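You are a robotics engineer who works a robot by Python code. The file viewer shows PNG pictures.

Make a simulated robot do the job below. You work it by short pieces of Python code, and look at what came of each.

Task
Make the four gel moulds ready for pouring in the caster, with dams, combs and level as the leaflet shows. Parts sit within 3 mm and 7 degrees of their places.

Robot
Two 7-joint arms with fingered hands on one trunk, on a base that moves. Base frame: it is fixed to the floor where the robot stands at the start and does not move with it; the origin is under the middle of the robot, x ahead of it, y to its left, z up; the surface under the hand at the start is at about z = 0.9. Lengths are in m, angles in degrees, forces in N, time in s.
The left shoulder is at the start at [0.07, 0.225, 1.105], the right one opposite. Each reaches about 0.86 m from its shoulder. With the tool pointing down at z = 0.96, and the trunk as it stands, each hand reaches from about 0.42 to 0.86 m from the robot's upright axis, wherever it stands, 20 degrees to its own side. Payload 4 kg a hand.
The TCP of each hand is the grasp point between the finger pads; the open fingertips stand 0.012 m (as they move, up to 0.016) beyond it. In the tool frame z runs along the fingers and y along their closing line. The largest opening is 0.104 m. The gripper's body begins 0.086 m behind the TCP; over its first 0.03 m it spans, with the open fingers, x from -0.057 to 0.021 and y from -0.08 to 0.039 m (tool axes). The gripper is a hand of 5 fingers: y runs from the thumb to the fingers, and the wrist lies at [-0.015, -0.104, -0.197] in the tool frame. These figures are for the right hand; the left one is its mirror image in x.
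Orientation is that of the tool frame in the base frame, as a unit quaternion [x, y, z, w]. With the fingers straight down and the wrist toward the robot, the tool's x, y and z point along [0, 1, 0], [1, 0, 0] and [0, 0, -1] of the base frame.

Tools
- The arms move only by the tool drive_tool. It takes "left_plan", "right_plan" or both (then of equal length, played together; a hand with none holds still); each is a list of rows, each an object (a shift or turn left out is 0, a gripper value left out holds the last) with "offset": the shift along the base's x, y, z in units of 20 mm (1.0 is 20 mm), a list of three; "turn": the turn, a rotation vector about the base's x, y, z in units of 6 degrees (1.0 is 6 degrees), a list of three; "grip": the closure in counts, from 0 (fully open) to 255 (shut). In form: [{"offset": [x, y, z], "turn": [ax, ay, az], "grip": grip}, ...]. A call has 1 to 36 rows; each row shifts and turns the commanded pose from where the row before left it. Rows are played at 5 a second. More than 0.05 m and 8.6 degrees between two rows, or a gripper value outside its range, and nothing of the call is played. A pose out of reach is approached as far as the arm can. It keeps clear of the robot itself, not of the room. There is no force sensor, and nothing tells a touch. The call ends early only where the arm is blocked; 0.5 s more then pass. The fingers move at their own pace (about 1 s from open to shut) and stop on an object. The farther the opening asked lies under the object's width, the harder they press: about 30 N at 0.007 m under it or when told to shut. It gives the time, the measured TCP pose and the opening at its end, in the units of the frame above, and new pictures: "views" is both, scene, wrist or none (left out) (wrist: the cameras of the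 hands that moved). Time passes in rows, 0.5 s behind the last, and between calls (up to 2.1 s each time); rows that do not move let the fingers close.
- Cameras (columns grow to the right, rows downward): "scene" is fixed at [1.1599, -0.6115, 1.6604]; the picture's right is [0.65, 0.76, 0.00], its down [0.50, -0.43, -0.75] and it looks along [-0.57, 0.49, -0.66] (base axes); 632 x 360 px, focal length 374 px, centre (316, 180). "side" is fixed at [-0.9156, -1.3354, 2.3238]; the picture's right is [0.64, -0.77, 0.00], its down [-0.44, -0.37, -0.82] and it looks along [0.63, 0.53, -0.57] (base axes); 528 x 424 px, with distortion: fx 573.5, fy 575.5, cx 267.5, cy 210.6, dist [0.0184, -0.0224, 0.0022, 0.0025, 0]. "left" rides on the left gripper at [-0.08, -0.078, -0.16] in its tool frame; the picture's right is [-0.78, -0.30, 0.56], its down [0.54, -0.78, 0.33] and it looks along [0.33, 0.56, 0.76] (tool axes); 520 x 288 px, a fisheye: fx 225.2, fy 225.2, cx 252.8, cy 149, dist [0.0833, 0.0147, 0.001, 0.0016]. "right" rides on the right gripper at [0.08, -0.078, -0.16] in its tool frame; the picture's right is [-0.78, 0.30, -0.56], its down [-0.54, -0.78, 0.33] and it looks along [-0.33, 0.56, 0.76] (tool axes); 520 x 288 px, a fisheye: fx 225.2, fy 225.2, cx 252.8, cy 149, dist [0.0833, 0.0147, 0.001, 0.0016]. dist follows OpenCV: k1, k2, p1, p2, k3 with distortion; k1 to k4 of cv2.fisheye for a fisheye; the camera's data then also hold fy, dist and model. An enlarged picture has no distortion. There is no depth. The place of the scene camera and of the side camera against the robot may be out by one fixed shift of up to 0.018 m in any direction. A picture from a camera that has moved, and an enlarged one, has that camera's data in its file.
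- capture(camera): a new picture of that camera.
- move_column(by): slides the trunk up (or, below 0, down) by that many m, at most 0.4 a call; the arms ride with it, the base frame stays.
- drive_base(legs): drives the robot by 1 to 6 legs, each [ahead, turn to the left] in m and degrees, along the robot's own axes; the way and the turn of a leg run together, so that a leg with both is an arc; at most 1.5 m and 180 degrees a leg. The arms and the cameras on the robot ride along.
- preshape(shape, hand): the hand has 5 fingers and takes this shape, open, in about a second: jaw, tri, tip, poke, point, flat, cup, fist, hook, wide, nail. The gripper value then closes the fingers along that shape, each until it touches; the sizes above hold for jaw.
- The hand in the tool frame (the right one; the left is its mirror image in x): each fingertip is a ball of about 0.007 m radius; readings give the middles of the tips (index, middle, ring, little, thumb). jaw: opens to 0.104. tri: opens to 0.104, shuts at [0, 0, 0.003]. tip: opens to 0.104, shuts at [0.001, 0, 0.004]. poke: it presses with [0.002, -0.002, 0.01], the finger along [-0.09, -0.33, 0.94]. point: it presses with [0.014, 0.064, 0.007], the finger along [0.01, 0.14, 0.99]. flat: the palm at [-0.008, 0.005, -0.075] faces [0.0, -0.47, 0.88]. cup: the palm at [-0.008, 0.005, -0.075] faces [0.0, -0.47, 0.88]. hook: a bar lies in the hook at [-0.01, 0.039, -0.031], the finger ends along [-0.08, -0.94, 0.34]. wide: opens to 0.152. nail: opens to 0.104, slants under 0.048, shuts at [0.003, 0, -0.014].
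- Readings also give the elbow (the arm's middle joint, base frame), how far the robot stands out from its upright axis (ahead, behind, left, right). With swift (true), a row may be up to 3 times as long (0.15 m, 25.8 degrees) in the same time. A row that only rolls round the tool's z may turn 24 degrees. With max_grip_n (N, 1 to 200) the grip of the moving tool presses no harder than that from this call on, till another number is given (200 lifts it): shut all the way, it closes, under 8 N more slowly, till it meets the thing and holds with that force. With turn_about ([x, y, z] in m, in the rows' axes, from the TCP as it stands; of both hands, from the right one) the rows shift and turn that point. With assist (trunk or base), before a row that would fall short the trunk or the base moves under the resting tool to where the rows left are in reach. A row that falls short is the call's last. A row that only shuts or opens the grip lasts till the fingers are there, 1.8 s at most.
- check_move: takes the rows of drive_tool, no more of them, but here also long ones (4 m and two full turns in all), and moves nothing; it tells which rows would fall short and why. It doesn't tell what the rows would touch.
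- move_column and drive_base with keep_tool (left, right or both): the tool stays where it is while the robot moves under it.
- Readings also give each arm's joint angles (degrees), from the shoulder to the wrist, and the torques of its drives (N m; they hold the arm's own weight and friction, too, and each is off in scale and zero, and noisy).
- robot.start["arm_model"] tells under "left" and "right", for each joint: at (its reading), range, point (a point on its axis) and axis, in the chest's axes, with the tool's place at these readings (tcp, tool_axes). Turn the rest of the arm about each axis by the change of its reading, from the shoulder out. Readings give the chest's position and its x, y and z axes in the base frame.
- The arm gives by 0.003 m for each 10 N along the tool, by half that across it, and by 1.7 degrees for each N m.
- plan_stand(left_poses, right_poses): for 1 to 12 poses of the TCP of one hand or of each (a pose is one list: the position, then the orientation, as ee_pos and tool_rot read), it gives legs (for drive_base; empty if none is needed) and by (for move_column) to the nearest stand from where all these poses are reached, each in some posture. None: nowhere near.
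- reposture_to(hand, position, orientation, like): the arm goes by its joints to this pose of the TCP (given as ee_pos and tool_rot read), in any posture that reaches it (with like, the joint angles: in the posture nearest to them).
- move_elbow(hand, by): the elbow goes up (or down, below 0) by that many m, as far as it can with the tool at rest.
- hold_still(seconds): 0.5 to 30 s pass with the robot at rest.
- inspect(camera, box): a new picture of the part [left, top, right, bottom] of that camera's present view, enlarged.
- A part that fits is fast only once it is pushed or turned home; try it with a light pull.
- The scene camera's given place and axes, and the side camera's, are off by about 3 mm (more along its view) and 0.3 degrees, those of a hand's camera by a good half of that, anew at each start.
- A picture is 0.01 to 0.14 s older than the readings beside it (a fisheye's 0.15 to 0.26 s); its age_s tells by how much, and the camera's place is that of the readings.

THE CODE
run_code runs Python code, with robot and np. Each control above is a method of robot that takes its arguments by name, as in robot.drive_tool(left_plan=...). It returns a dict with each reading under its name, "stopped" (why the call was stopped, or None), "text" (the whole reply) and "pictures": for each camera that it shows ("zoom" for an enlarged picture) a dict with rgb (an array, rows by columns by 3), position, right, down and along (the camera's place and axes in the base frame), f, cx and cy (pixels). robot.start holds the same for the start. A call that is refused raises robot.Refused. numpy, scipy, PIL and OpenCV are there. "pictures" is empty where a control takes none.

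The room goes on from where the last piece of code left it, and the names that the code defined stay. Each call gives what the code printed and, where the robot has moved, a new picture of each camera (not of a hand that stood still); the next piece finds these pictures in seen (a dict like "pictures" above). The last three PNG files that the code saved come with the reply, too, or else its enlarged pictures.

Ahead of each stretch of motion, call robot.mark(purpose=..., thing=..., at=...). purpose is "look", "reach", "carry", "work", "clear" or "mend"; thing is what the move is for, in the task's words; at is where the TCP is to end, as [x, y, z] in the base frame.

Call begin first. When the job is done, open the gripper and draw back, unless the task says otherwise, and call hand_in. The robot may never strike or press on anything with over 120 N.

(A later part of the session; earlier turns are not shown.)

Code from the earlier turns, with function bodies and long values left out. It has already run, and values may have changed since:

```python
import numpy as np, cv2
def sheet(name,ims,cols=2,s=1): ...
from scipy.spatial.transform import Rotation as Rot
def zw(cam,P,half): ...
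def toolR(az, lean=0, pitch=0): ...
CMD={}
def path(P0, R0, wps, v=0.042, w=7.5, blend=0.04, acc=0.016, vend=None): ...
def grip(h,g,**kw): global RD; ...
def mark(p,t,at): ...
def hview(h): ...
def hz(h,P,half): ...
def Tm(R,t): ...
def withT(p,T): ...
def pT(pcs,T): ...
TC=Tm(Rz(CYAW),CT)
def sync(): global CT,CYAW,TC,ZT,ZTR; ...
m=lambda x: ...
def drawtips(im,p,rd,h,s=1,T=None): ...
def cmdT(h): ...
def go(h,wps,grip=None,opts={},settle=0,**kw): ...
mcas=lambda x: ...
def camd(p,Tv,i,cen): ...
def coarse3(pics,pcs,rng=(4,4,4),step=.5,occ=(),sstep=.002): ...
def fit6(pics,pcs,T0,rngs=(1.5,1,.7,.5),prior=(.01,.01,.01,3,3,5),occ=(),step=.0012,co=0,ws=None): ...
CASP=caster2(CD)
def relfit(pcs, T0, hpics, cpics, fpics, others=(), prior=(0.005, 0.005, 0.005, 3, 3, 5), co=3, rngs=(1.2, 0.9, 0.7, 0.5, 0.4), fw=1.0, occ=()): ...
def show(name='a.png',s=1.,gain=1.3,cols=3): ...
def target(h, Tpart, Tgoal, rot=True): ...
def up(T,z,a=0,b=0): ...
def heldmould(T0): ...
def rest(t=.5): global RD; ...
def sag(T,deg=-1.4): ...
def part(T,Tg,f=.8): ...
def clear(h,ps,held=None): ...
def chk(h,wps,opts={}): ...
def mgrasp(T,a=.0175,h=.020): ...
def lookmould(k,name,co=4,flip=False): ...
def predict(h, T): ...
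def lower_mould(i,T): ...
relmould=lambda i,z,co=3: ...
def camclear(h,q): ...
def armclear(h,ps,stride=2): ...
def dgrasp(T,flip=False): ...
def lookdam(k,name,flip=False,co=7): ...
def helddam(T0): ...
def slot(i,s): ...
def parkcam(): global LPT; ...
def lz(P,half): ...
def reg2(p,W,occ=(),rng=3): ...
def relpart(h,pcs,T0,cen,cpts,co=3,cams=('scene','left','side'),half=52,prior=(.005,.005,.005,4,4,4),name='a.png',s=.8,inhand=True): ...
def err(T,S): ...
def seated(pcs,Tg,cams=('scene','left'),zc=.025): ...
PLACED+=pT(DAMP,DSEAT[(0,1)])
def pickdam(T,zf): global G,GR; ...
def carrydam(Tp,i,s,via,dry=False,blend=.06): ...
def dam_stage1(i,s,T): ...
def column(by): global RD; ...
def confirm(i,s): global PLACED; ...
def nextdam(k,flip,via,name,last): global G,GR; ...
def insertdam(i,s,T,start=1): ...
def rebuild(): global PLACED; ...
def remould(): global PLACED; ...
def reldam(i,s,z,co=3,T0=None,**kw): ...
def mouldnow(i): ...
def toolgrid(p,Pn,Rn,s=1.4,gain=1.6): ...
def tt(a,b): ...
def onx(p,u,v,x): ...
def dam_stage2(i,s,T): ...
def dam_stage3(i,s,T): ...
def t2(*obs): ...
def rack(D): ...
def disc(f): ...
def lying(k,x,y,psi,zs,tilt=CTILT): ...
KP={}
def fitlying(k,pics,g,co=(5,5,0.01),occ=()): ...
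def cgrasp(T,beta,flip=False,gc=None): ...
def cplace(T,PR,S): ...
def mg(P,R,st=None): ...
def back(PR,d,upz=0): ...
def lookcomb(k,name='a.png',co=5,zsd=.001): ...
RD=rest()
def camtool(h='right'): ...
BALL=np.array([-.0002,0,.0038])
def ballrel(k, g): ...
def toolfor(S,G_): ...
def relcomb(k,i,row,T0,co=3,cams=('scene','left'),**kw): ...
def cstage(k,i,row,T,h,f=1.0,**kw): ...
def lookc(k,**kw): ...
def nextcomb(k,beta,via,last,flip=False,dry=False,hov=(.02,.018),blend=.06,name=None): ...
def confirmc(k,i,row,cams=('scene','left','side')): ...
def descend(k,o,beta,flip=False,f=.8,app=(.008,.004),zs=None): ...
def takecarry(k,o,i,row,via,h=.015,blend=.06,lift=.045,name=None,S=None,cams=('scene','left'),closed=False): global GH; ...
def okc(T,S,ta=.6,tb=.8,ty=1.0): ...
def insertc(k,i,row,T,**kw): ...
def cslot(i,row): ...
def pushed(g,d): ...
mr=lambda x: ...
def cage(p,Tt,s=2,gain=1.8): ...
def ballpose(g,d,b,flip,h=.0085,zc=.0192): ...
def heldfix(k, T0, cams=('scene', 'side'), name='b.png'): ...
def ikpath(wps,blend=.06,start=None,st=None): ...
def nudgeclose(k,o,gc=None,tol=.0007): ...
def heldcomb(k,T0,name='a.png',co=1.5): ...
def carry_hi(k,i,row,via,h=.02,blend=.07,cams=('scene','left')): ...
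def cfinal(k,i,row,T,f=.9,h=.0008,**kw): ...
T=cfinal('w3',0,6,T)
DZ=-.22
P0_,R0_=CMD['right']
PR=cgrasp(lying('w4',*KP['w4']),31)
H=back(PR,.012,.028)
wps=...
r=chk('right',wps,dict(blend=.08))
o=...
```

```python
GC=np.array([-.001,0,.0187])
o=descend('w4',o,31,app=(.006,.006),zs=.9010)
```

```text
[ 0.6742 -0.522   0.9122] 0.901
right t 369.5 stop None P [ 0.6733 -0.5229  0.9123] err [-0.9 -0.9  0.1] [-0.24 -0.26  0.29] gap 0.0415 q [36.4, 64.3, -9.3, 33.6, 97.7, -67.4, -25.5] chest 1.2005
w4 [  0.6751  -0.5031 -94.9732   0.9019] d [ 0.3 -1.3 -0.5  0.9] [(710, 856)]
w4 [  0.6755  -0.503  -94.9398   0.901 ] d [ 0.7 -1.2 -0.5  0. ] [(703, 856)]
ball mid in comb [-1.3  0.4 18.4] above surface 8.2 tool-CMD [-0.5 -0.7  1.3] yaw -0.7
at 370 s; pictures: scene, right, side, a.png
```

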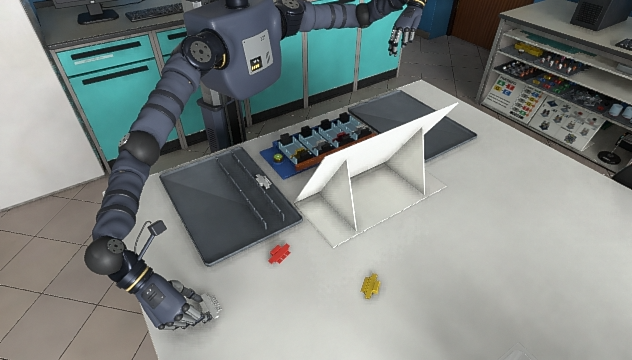

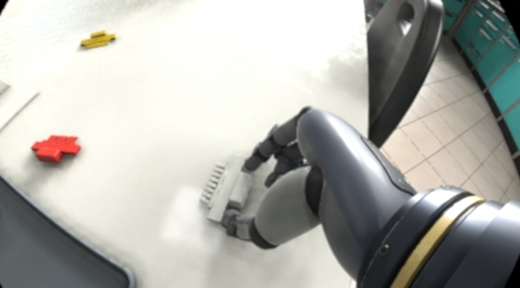

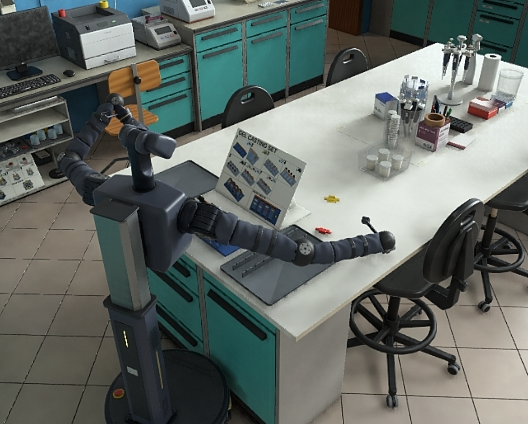

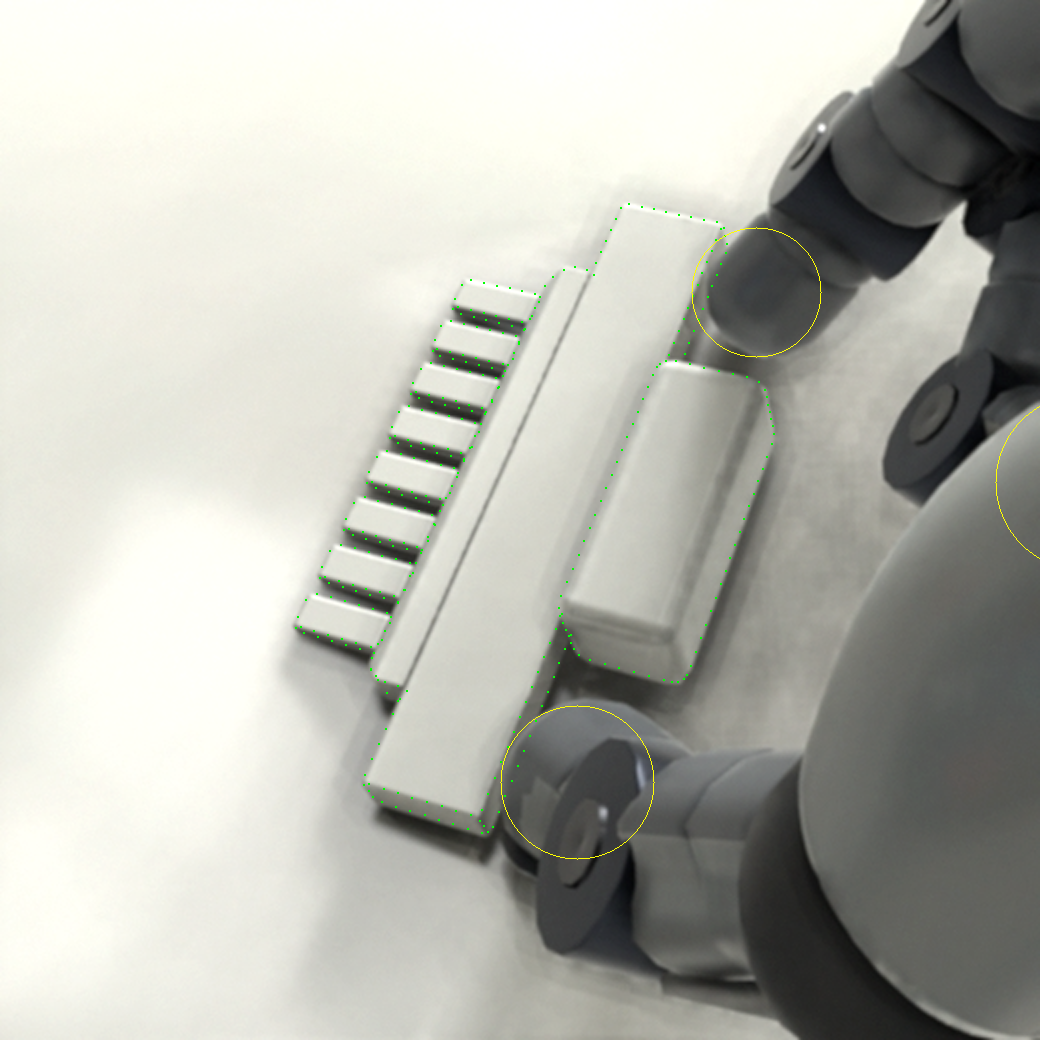

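```python
grip('right',255,max_grip_n=12);rest();GH=heldcomb('w4',lying('w4',*o[0]),name='b.png')
b=(np.linalg.inv(GH)@np.r_[BALL,1])[:3]
if .024<RD['right_finger_gap']<.031 and abs(b[0])<.003 and abs(b[2]-.019)<.002:
    mark('carry','white comb',toolfor(cslot(0,7),GH)[0])
    column(.232);parkcam()
    via=[(np.array([.52,-.29,1.085]),toolR(30,10)),(np.array([.44,-.07,1.05]),toolR(65,-22)),(np.array([.415,.1,1.04]),toolR(80,-43))]
    T=carry_hi('w4',0,7,via,h=.016)
```

```text
right t 371.0 stop None P [ 0.673  -0.523   0.9125] err [-1.2 -1.   0.3] [-0.24 -0.26  0.29] gap 0.0254 q [36.5, 64.3, -9.3, 33.6, 97.6, -67.5, -25.5] chest 1.2005
[[0.1, 18.7, 4.1], [-7.3, -3.1, -53.4], [-25.1, -7.7, -60.5], [-35.8, -8.1, -67.7], [-0.3, -22.1, 3.4]]
held ([-0.86, -0.59, -0.57], [-0.61, 0.98, 1.35]) [(739, 856)] sd [0.21 0.09 0.53 0.58 0.52 0.14] ball in comb [-0.8  2.5 19.2]
None [0.0012, 0.0002, 1.4337] [0.6736, -0.5243, 1.144]
right t 374.8 stop None P [ 0.6736 -0.5243  1.144 ] err [-0.6 -2.3 -0.2] [-0.24 -0.26  0.29] gap 0.0266 q [36.7, 64.4, -10.0, 33.2, 98.2, -67.4, -25.8] chest 1.4337
parked cam ([0.66, -0.43, 1.62], [-0.02, -0.18, -0.12]) [(1511, 2256, 0.19), (2398, 3246, 0.15), (1583, 2205, 0.19)]
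leaflet clearance (0.089, 9, 2)
24 rows: every row is in reach
forearm clearance 0.239
right t 380.3 stop None P [0.4003 0.2097 0.9682] err [-1.1  0.3 -1.4] [-0.08  0.18  0.05] gap 0.0242 q [10.7, 3.2, -65.2, 92.4, -35.0, -54.8, -4.6] chest 1.4316
[0.1913, -0.181, 1.1072]
cam off [-1.12, 0.72, -0.66] part inliers [(762, 856), (598, 722), (160, 580)] static 2291 sd [0.05 0.05 0.05 0.11 0.2  0.13]
ERR [ 0.68  0.8  15.08] [ 1.38 -0.81 -2.16]
at 380 s; pictures: scene, right, left, side, b.png, a.png
```

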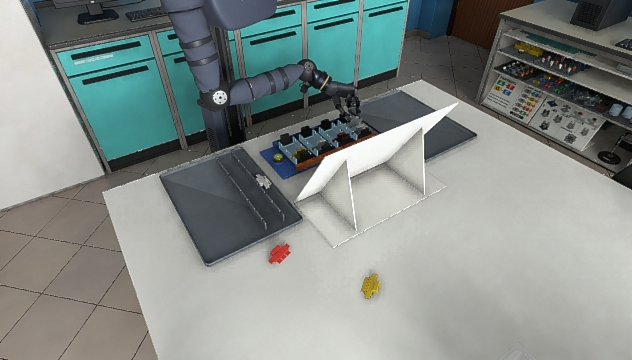

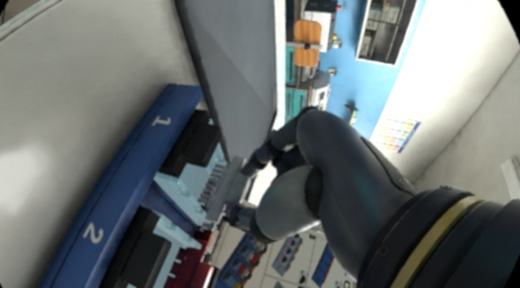

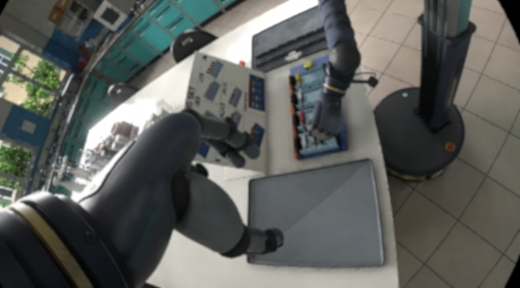

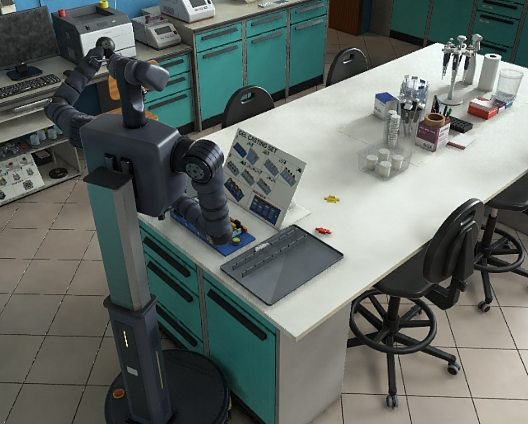

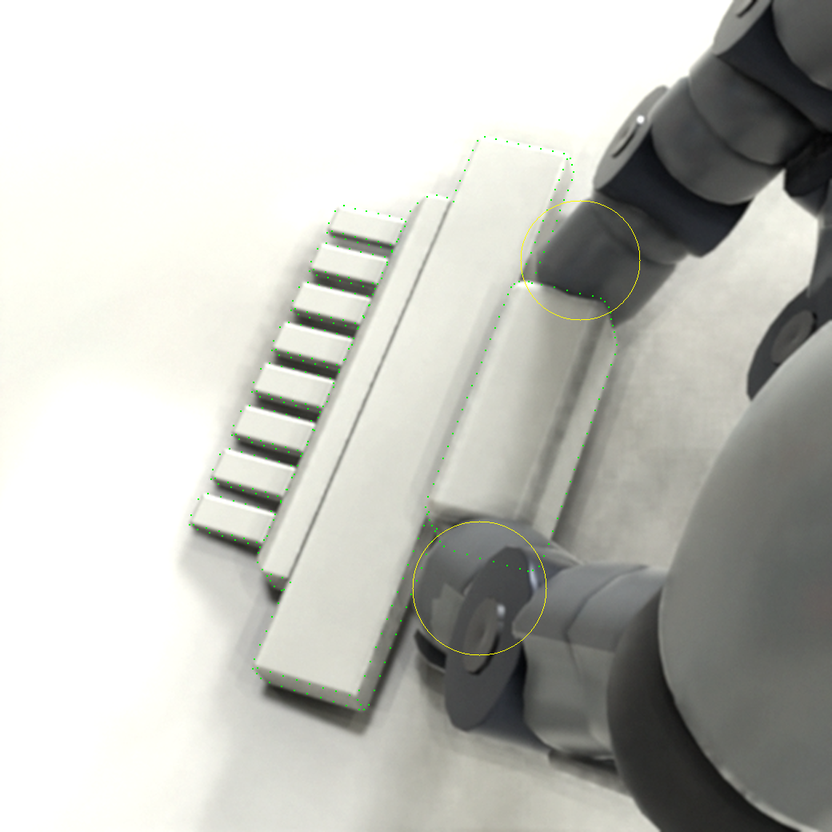

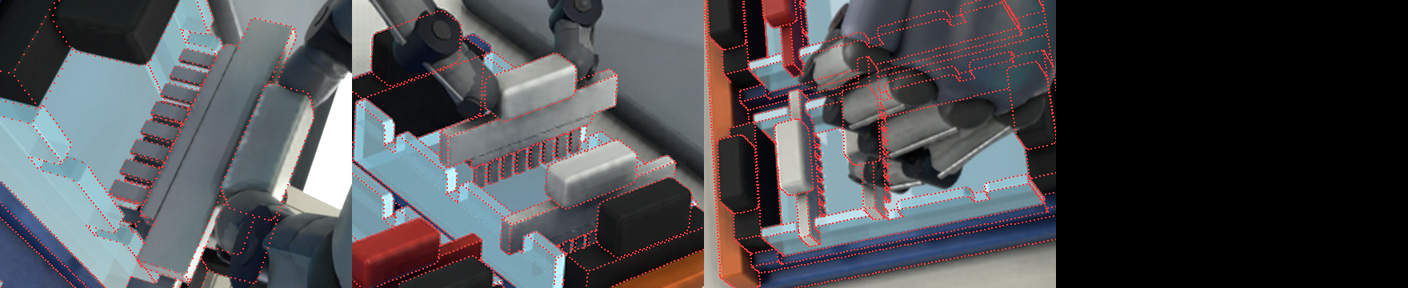

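```python
def insertc(k,i,row,T,**kw):
    S=cslot(i,row)
    if not okc(T,S,1.0,1.0,1.0): T=cstage(k,i,row,T,.0105,**kw)
    if not okc(T,S,1.3,1.3,1.3): print('not centred');return T
    return cfinal(k,i,row,T,**kw)
T=insertc('w4',0,7,T)
```

```text
right t 381.6 stop None P [0.4002 0.2069 0.9644] err [-0.7 -2.1 -0.7] [-0.28 -0.01  0.38] gap 0.0242 q [11.8, 4.1, -65.7, 92.6, -31.3, -54.3, -7.4] chest 1.4316
cam off [-1.15, 0.01, -0.95] part inliers [(749, 835), (525, 671), (153, 576)] static 2243 sd [0.05 0.05 0.05 0.11 0.21 0.13]
ERR [-0.13  0.03 10.58] [-0.22 -0.07  0.12]
right t 382.9 stop None P [0.4002 0.2071 0.9552] err [-0.8 -1.8 -0.1] [-0.54 -0.05  0.33] gap 0.0241 q [11.4, 4.0, -65.6, 91.0, -32.3, -53.0, -6.3] chest 1.4316
cam off [-1.08, -0.57, -2.49] part inliers [(576, 700), (388, 514), (163, 549)] static 1903 sd [0.05 0.05 0.05 0.12 0.22 0.15]
ERR [ 0.03 -1.27  2.8 ] [-3.42  0.99  1.24]
at 383 s; pictures: scene, right, side, a.png
```

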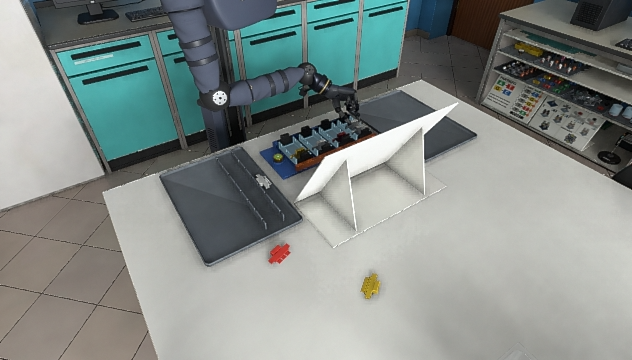

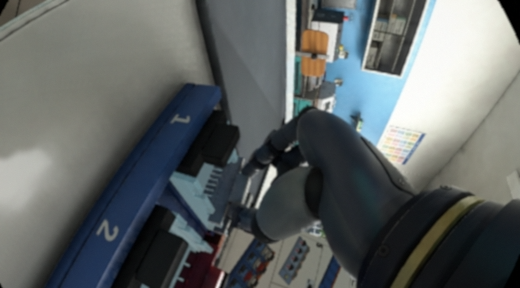

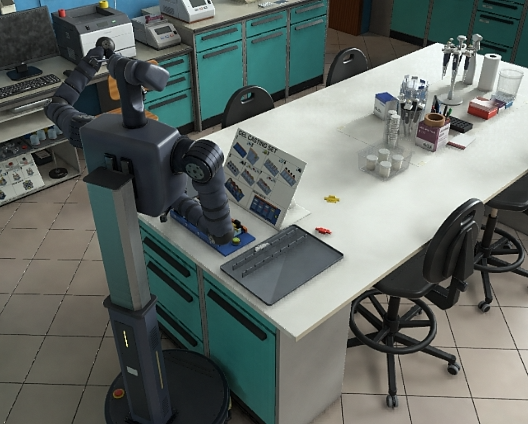

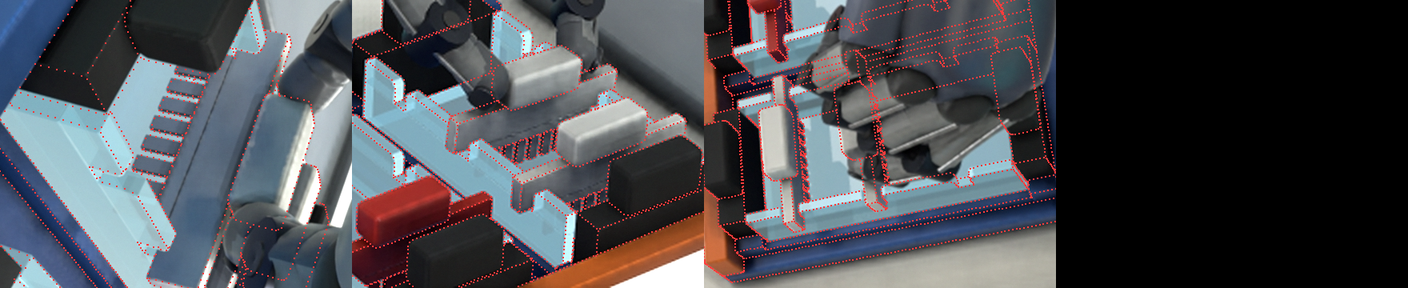

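```python
S=cslot(0,7);W=pT(CASP+PLACED,TC);c=(S@[0,-.024,.0,1])[:3]
hview('right');hview('left')
ph=withT(hz('right',c,25),relfit.cam)
pz=[ph,zw('scene',c,14),lz(c,12),withT(hz('right',(S@[0,.024,.0,1])[:3],25),relfit.cam)]
sheet('a.png',[np.clip(p['rgb']*1.6,0,255).astype(np.uint8) for p in pz],2,1.5)
mouldnow(0)
```

```text
mould ([-0.72, 0.15, -0.89], [0.17, -0.02, 0.04]) [(322, 713, 0.23), (89, 770, 0.48)]
at 383 s; pictures: a.png
```

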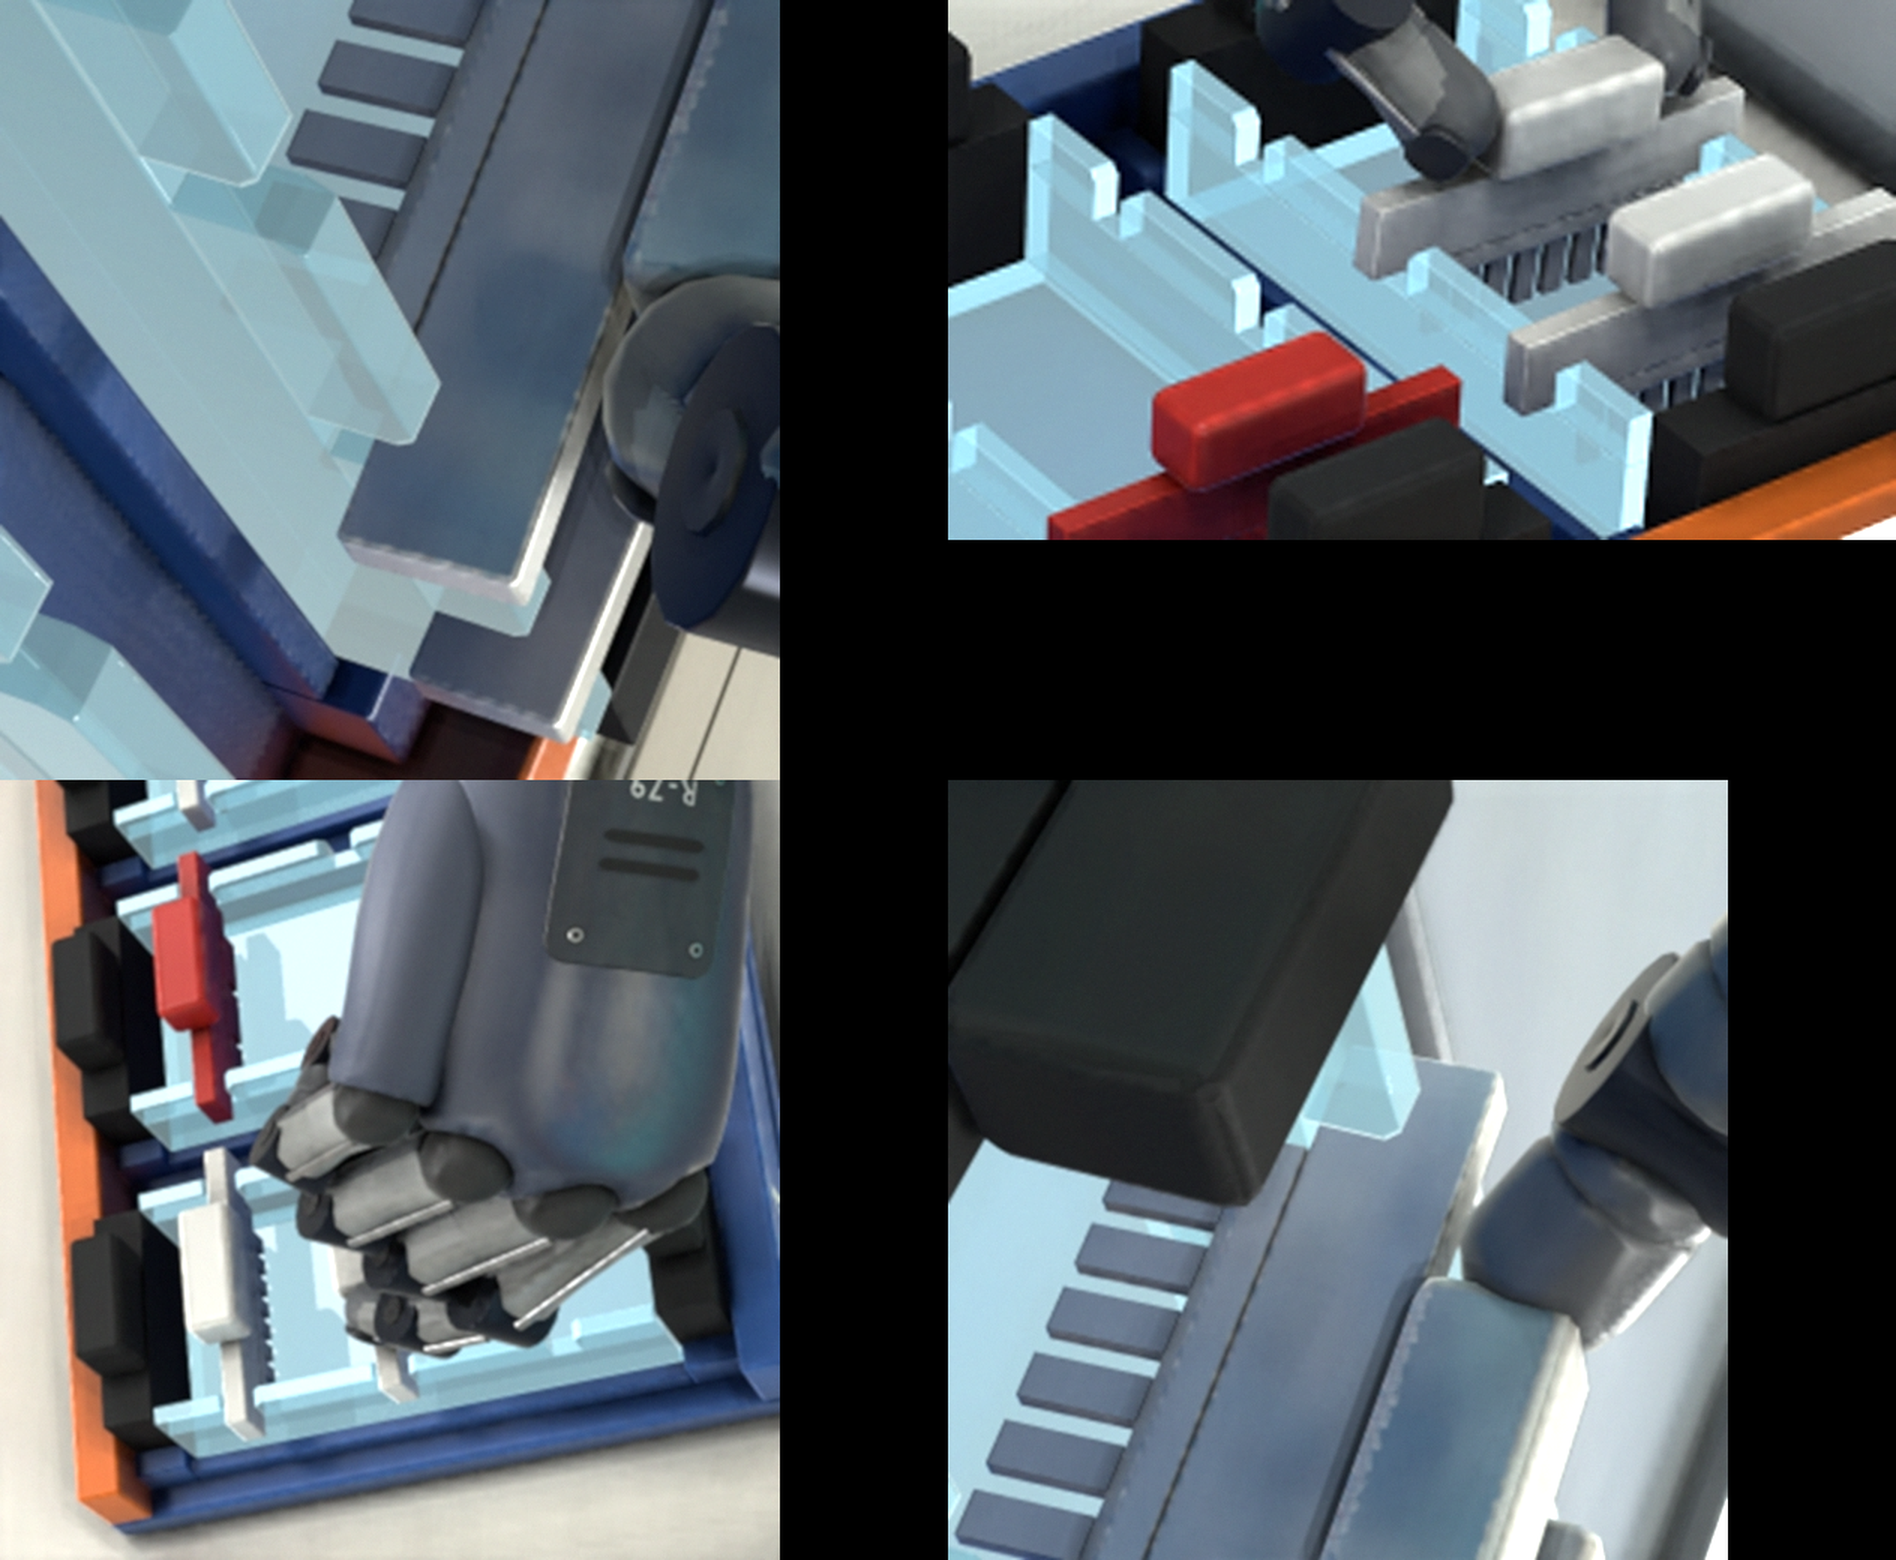

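```python
P,R=CMD['right'];mark('mend','white comb',P)
go('right',[(P+[0,0,.0055]+TC[:3,1]*.0005,R,.003)],settle=3)
T=relcomb('w4',0,7,up(T,.004,0,.0005),co=2)
```

```text
right t 384.0 stop None P [0.4011 0.2083 0.961 ] err [-0.  -1.1  0.2] [-0.48 -0.05  0.48] gap 0.0242 q [11.7, 4.0, -65.5, 91.8, -31.7, -53.6, -7.0] chest 1.4316
cam off [-0.4, -0.1, -0.71] part inliers [(662, 782), (434, 607), (163, 565)] static 2084 sd [0.06 0.05 0.05 0.11 0.22 0.14]
ERR [ 0.98 -0.35  7.19] [-2.26  0.36  1.74]
at 384 s; pictures: scene, right, side, a.png
```

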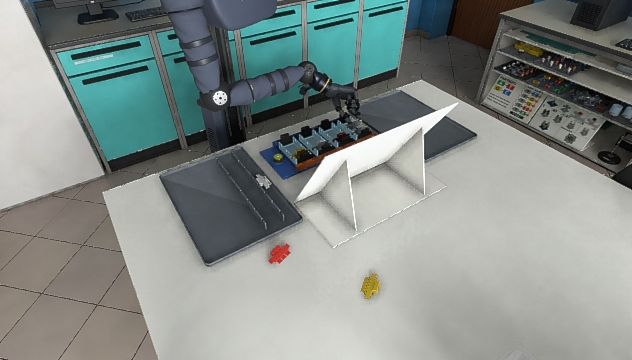

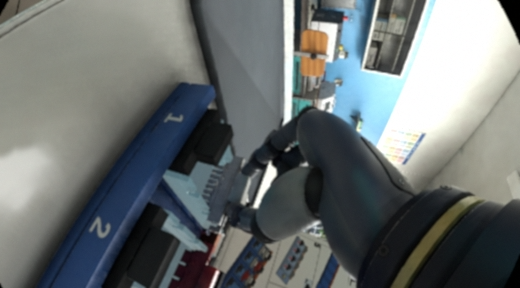

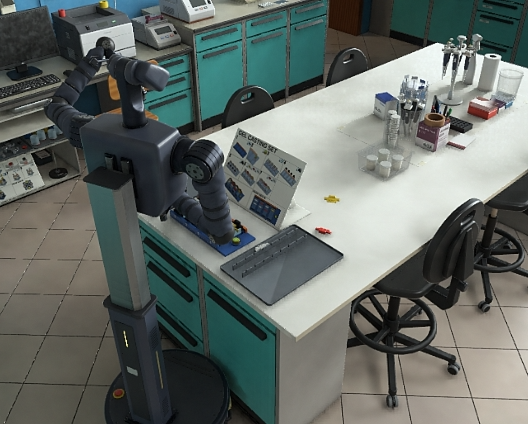

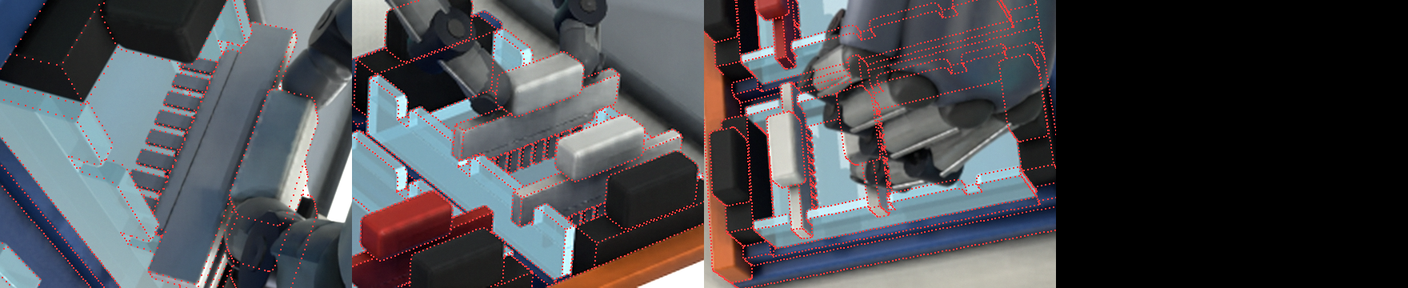

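```python
S=cslot(0,7)
go('right',[target('right',T,up(S,.0065,.0001,.0002))+(.003,)],settle=3)
T=relcomb('w4',0,7,up(S,.0065),co=2)
```

```text
right t 386.0 stop None P [0.4    0.2077 0.9595] err [-0.2 -1.7 -0.7] [-0.2  -0.15  0.22] gap 0.0242 q [10.0, 3.7, -65.0, 91.4, -36.0, -52.2, -3.2] chest 1.4316
cam off [-0.28, 0.05, -0.82] part inliers [(627, 748), (488, 589), (189, 542)] static 1997 sd [0.05 0.05 0.05 0.11 0.21 0.14]
ERR [0.06 0.49 6.54] [ 1.89 -2.36 -1.62]
at 386 s; pictures: scene, side, a.png
```

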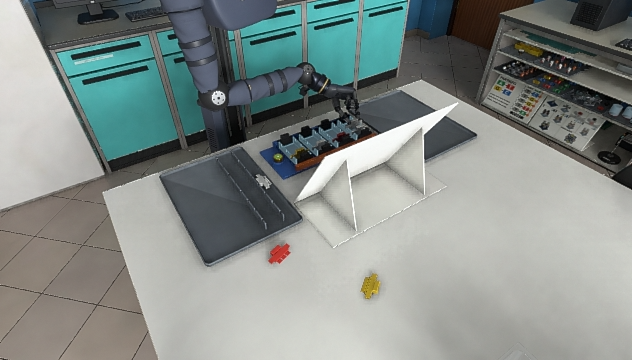

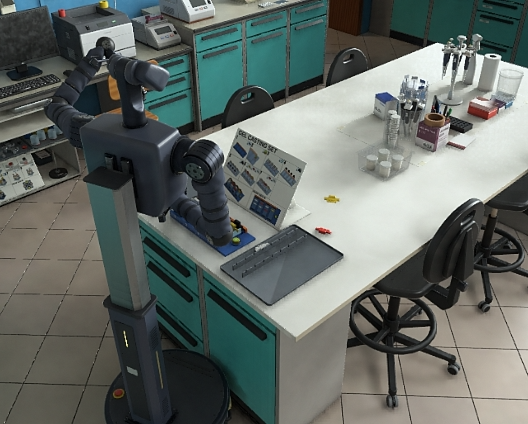

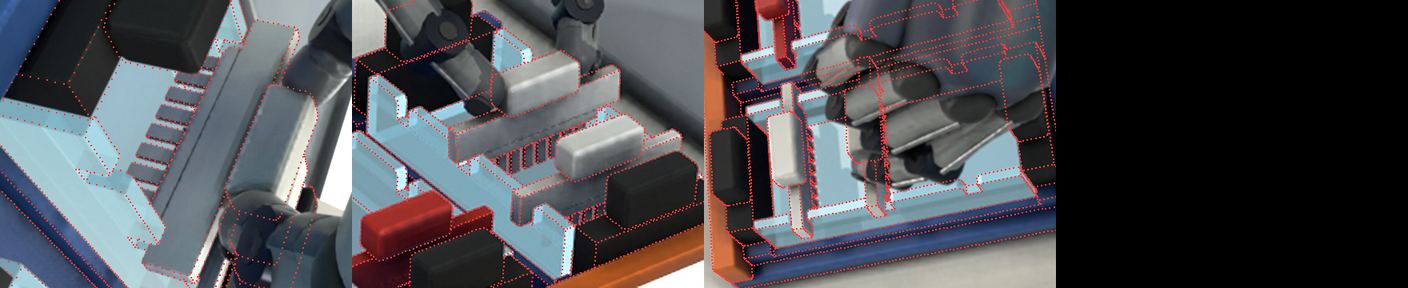

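```python
go('right',[target('right',T,up(S,.006,0,.0002))+(.003,)],settle=3)
T=relcomb('w4',0,7,up(S,.006),co=2);print(np.round(np.array(RD['right_fingertips'])*1000,1).tolist())
```

```text
right t 388.1 stop None P [0.4005 0.2073 0.959 ] err [-0.5 -2.3 -0.8] [-0.24 -0.25  0.01] gap 0.0241 q [11.4, 4.1, -64.8, 92.3, -30.1, -53.6, -6.8] chest 1.4316
cam off [0.1, -0.6, -0.21] part inliers [(635, 765), (464, 603), (179, 567)] static 1996 sd [0.05 0.05 0.05 0.11 0.22 0.14]
ERR [-0.36 -0.83  6.18] [-1.16  1.4   0.75]
[[-0.3, 18.8, 3.9], [-8.2, -2.6, -58.7], [-25.7, -4.1, -65.0], [-36.9, -5.6, -69.9], [0.4, -19.2, 3.5]]
at 388 s; pictures: scene, side, a.png
```

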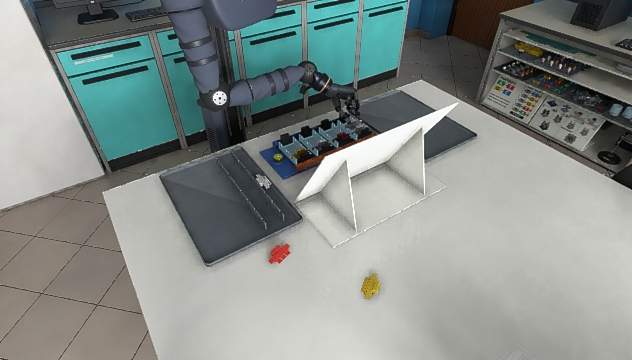

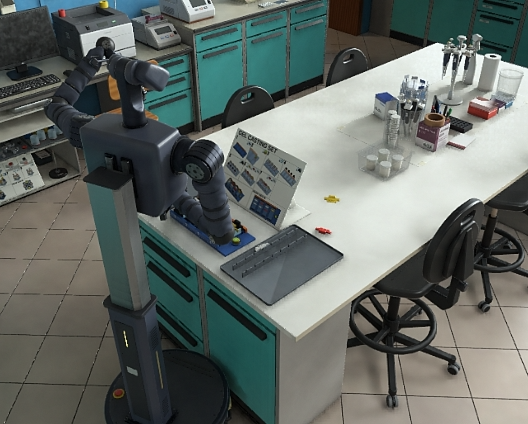

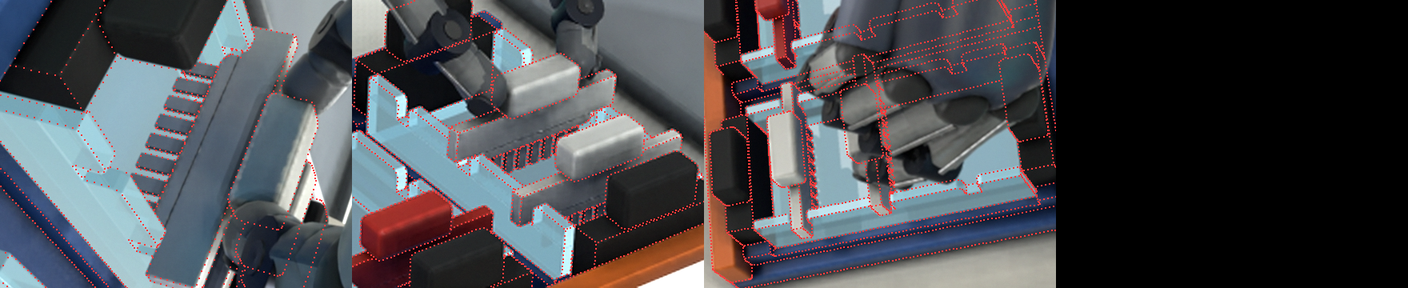

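```python
def partial(T,S,h,fr=.55,ft=.8,bt=0.0):
    D=np.linalg.inv(S)@T;rv=Rot.from_matrix(D[:3,:3]).as_rotvec()
    # turn about the pinch, so that what the comb gives in the fingers does not add a shift
    return S@Tm(Rot.from_rotvec(rv*(1-fr)).as_matrix(),[D[0,3]*(1-ft),bt+(D[1,3]-bt)*(1-ft),h])
go('right',[target('right',T,partial(T,S,.0056,.55,.75,.0002))+(.003,)],settle=3)
T=relcomb('w4',0,7,up(S,.0056),co=2);print(np.round(np.array(RD['right_fingertips'])*1000,1).tolist())
```

```text
right t 389.2 stop None P [0.4001 0.2083 0.9603] err [-1.  -1.8  1.1] [-0.13 -0.06 -0.01] gap 0.0242 q [11.0, 3.9, -64.7, 91.9, -31.8, -53.0, -5.7] chest 1.4316
cam off [-0.88, 0.78, -0.22] part inliers [(672, 762), (447, 595), (163, 567)] static 2024 sd [0.05 0.05 0.05 0.11 0.23 0.14]
ERR [0.08 0.44 6.06] [ 0.1   1.18 -0.18]
[[-0.3, 18.8, 3.9], [-8.2, -2.6, -58.7], [-25.7, -4.1, -65.0], [-36.9, -5.6, -69.9], [0.4, -19.2, 3.5]]
at 389 s; pictures: scene, side, a.png
```

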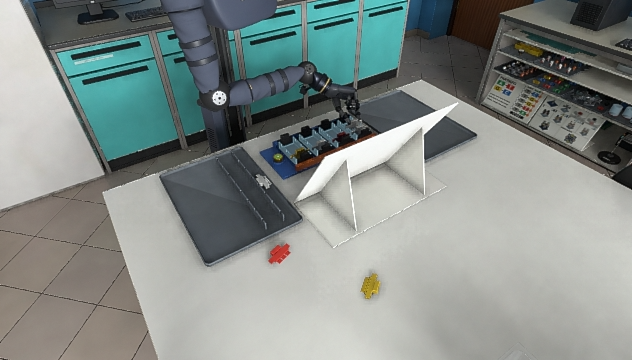

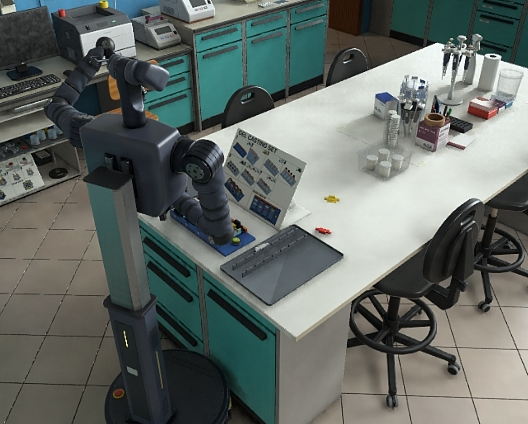

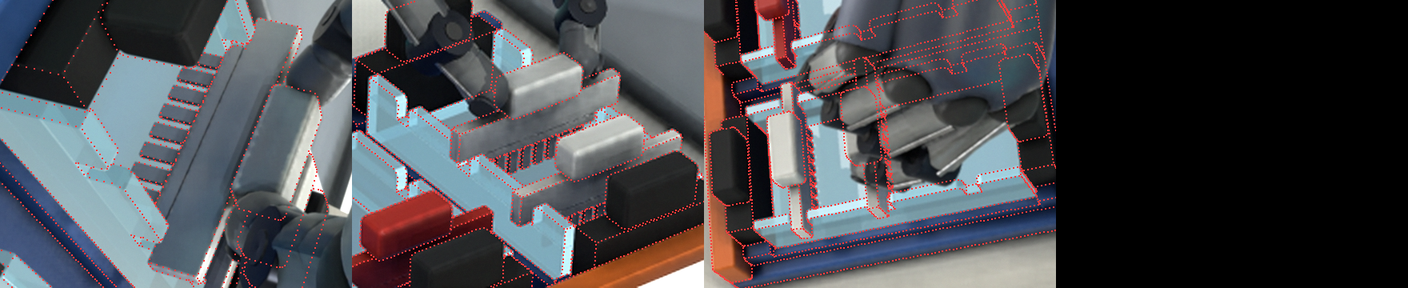

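```python
P,R=CMD['right']
go('right',[(P+[0,0,-.0051]-TC[:3,1]*.0001,R,.0025)],settle=3)
T=relcomb('w4',0,7,up(S,.001),co=2)
```

```text
right t 390.3 stop None P [0.4008 0.2095 0.9545] err [-0.2 -0.5  0.4] [-0.23 -0.06 -0.06] gap 0.0242 q [10.9, 3.6, -64.7, 90.8, -32.4, -52.3, -5.1] chest 1.4316
cam off [0.07, 0.57, -0.54] part inliers [(562, 647), (369, 473), (147, 526)] static 2051 sd [0.06 0.05 0.05 0.12 0.23 0.15]
ERR [-0.18  0.7   0.99] [-0.01 -0.22 -0.4 ]
at 390 s; pictures: scene, right, side, a.png
```

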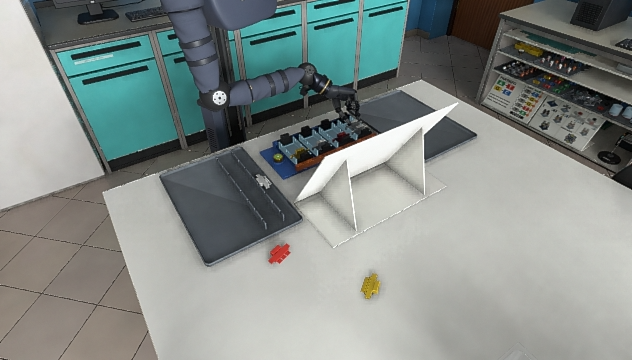

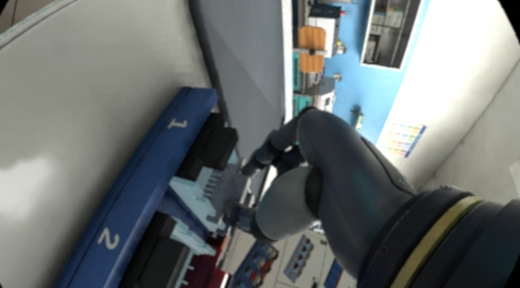

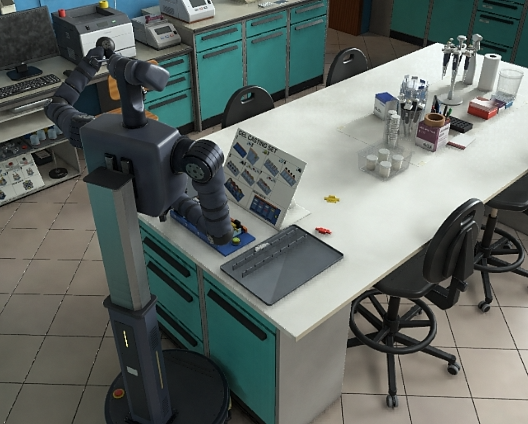

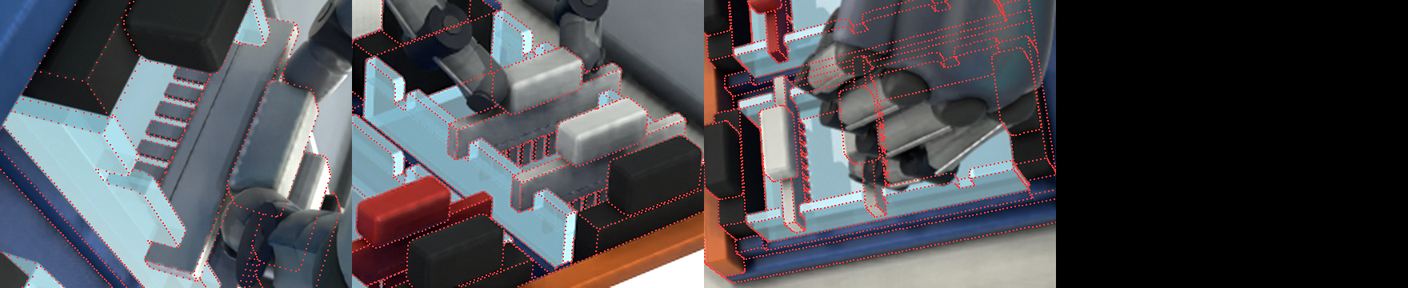

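```python
GC=np.array([-.001,0,.0190])
via=[(np.array([.42,.04,1.025]),toolR(62,-35)),(np.array([.42,-.13,1.01]),toolR(12,-17))]
o=nextcomb('w1',-12,via,'white comb',hov=(0,.028))
confirmc('w4',0,7,('scene','left'));
```

```text
leaflet clearance (0.097, 16, 1)
17 rows: every row is in reach
right t 391.8 stop None P [0.4008 0.2098 0.9546] err [-0.2 -0.2  0.5] [-0.13 -0.06 -0.01] gap 0.0401 q [10.9, 3.6, -64.7, 90.8, -32.4, -52.3, -5.1] chest 1.4316
[[0.1, 27.8, 4.1], [-8.3, -4.4, -48.1], [-25.1, -7.6, -56.4], [-36.3, -9.0, -64.3], [-0.4, -29.5, 3.4]]
right t 396.0 stop None P [ 0.4096 -0.2004  0.9467] err [-2.1 -2.8  0.4] [0.05 0.13 0.05] gap 0.04 q [-24.1, 19.0, -10.0, 122.4, -19.7, -73.4, 40.2] chest 1.4318
w1 [  0.4125  -0.1788 -97.3595   0.906 ] d [-1.5  1.5 -0.  -0.6] [(777, 914)]
w1 [  0.4122  -0.1784 -97.3284   0.9066] d [-1.7  1.9 -0.  -0. ] [(765, 914)]
ball mid in comb [-28.6  -1.8  27.1] above surface 36.7 tool-CMD [-3.6 -0.9  0. ] yaw -0.1
seated ([-0.23, 0.78, 0.22], [-0.02, -0.06, -0.1]) [(382, 467), (356, 527)]
at 396 s; pictures: scene, right, side, a.png
```

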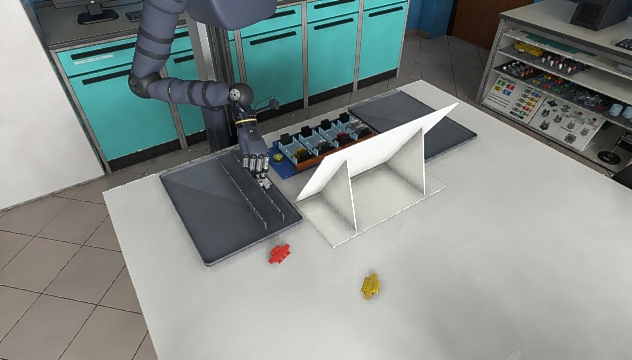

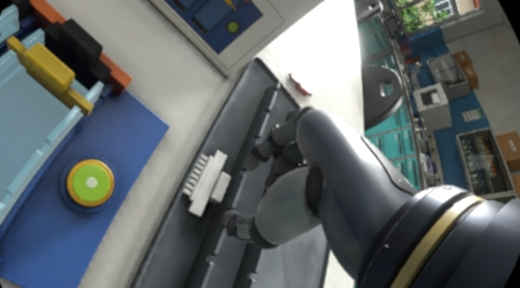

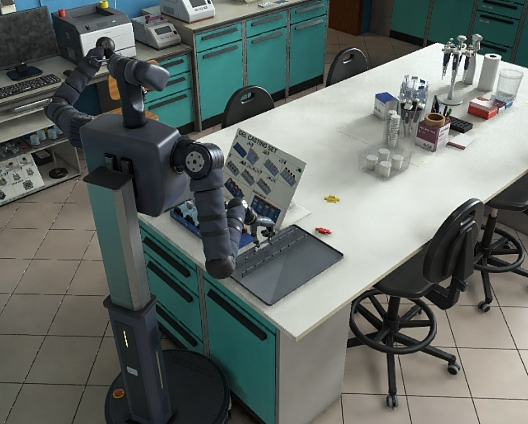

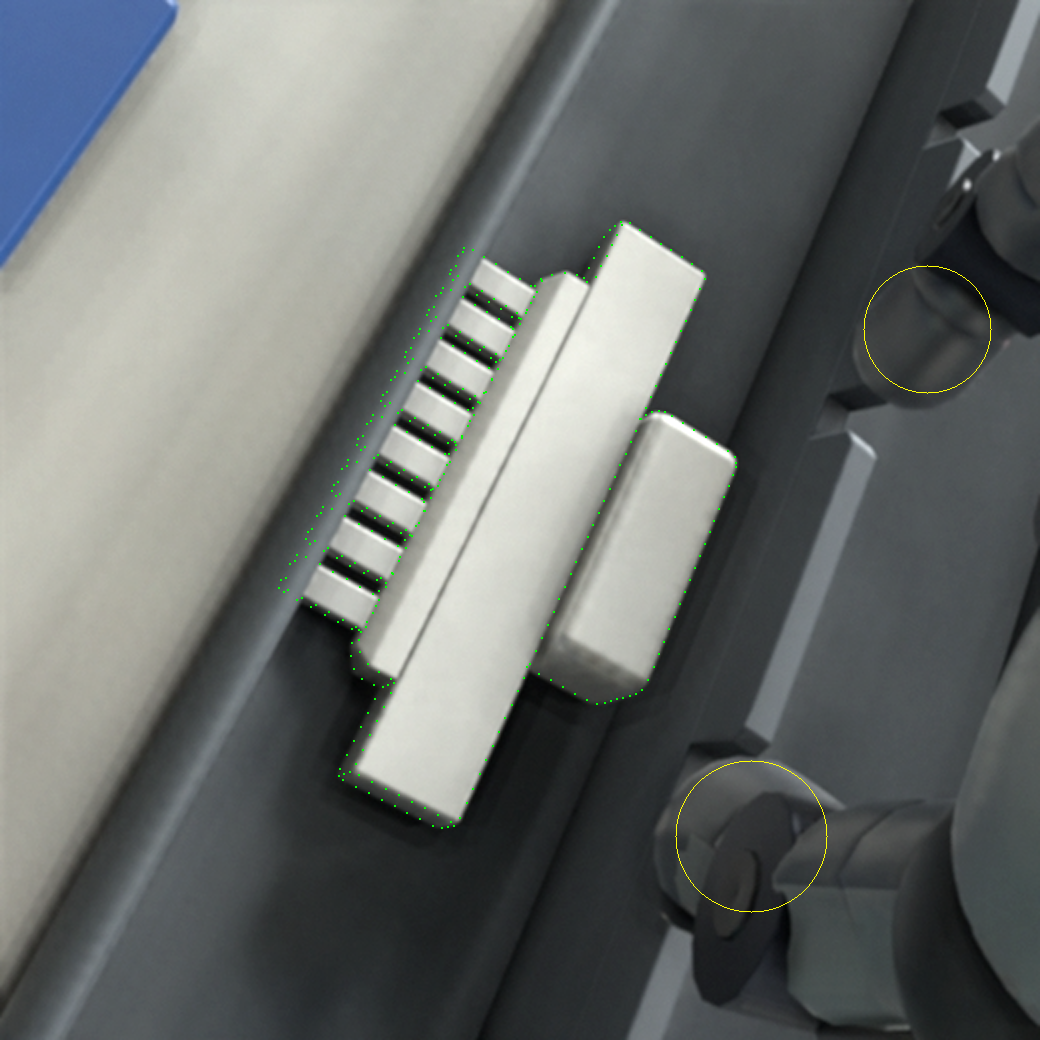

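```python
off=camtool()[:3,3]-CMD['right'][0];g=(o[0][0],o[0][1],o[0][2],.9060);KP['w1']=g
def ballpose(k,g,b,h,zc,flip=False):
    P,R=cgrasp(lying(k,*g),b,flip,gc=np.array([-.001,0,zc]));P[2]+=g[3]+h-(P+R@BALL)[2];return P-off*[.8,.9,.4],R
go('right',[ballpose('w1',g,-12,.028,.0182)+(.008,),ballpose('w1',g,-12,.018,.0182)+(.008,)],opts=dict(blend=.004),settle=3)
o=lookc('w1',co=2)
c=(lying('w1',*g)@[0,0,.02,1])[:3]
sheet('c.png',[np.clip(p['rgb']*1.5,0,255).astype(np.uint8) for p in(zw('scene',c,17),zw('side',c,13),lz(c,14))],2,1.4)
```

```text
right t 397.3 stop None P [ 0.4115 -0.1965  0.9285] err [-1.7 -2.   0.8] [0.05 0.13 0.09] gap 0.04 q [-23.3, 18.1, -10.8, 118.7, -21.1, -70.8, 41.2] chest 1.4318
w1 [  0.4118  -0.1794 -97.3798   0.9052] d [-0.7 -0.6 -0.  -0.8] [(705, 910)]
w1 [  0.4115  -0.1788 -97.3426   0.906 ] d [-1.  -0.1  0.  -0. ] [(680, 910)]
ball mid in comb [-11.5   0.3  19.6] above surface 18.4 tool-CMD [-3.2 -0.8 -0.3] yaw -0.1
at 397 s; pictures: scene, right, side, a.png, c.png
```

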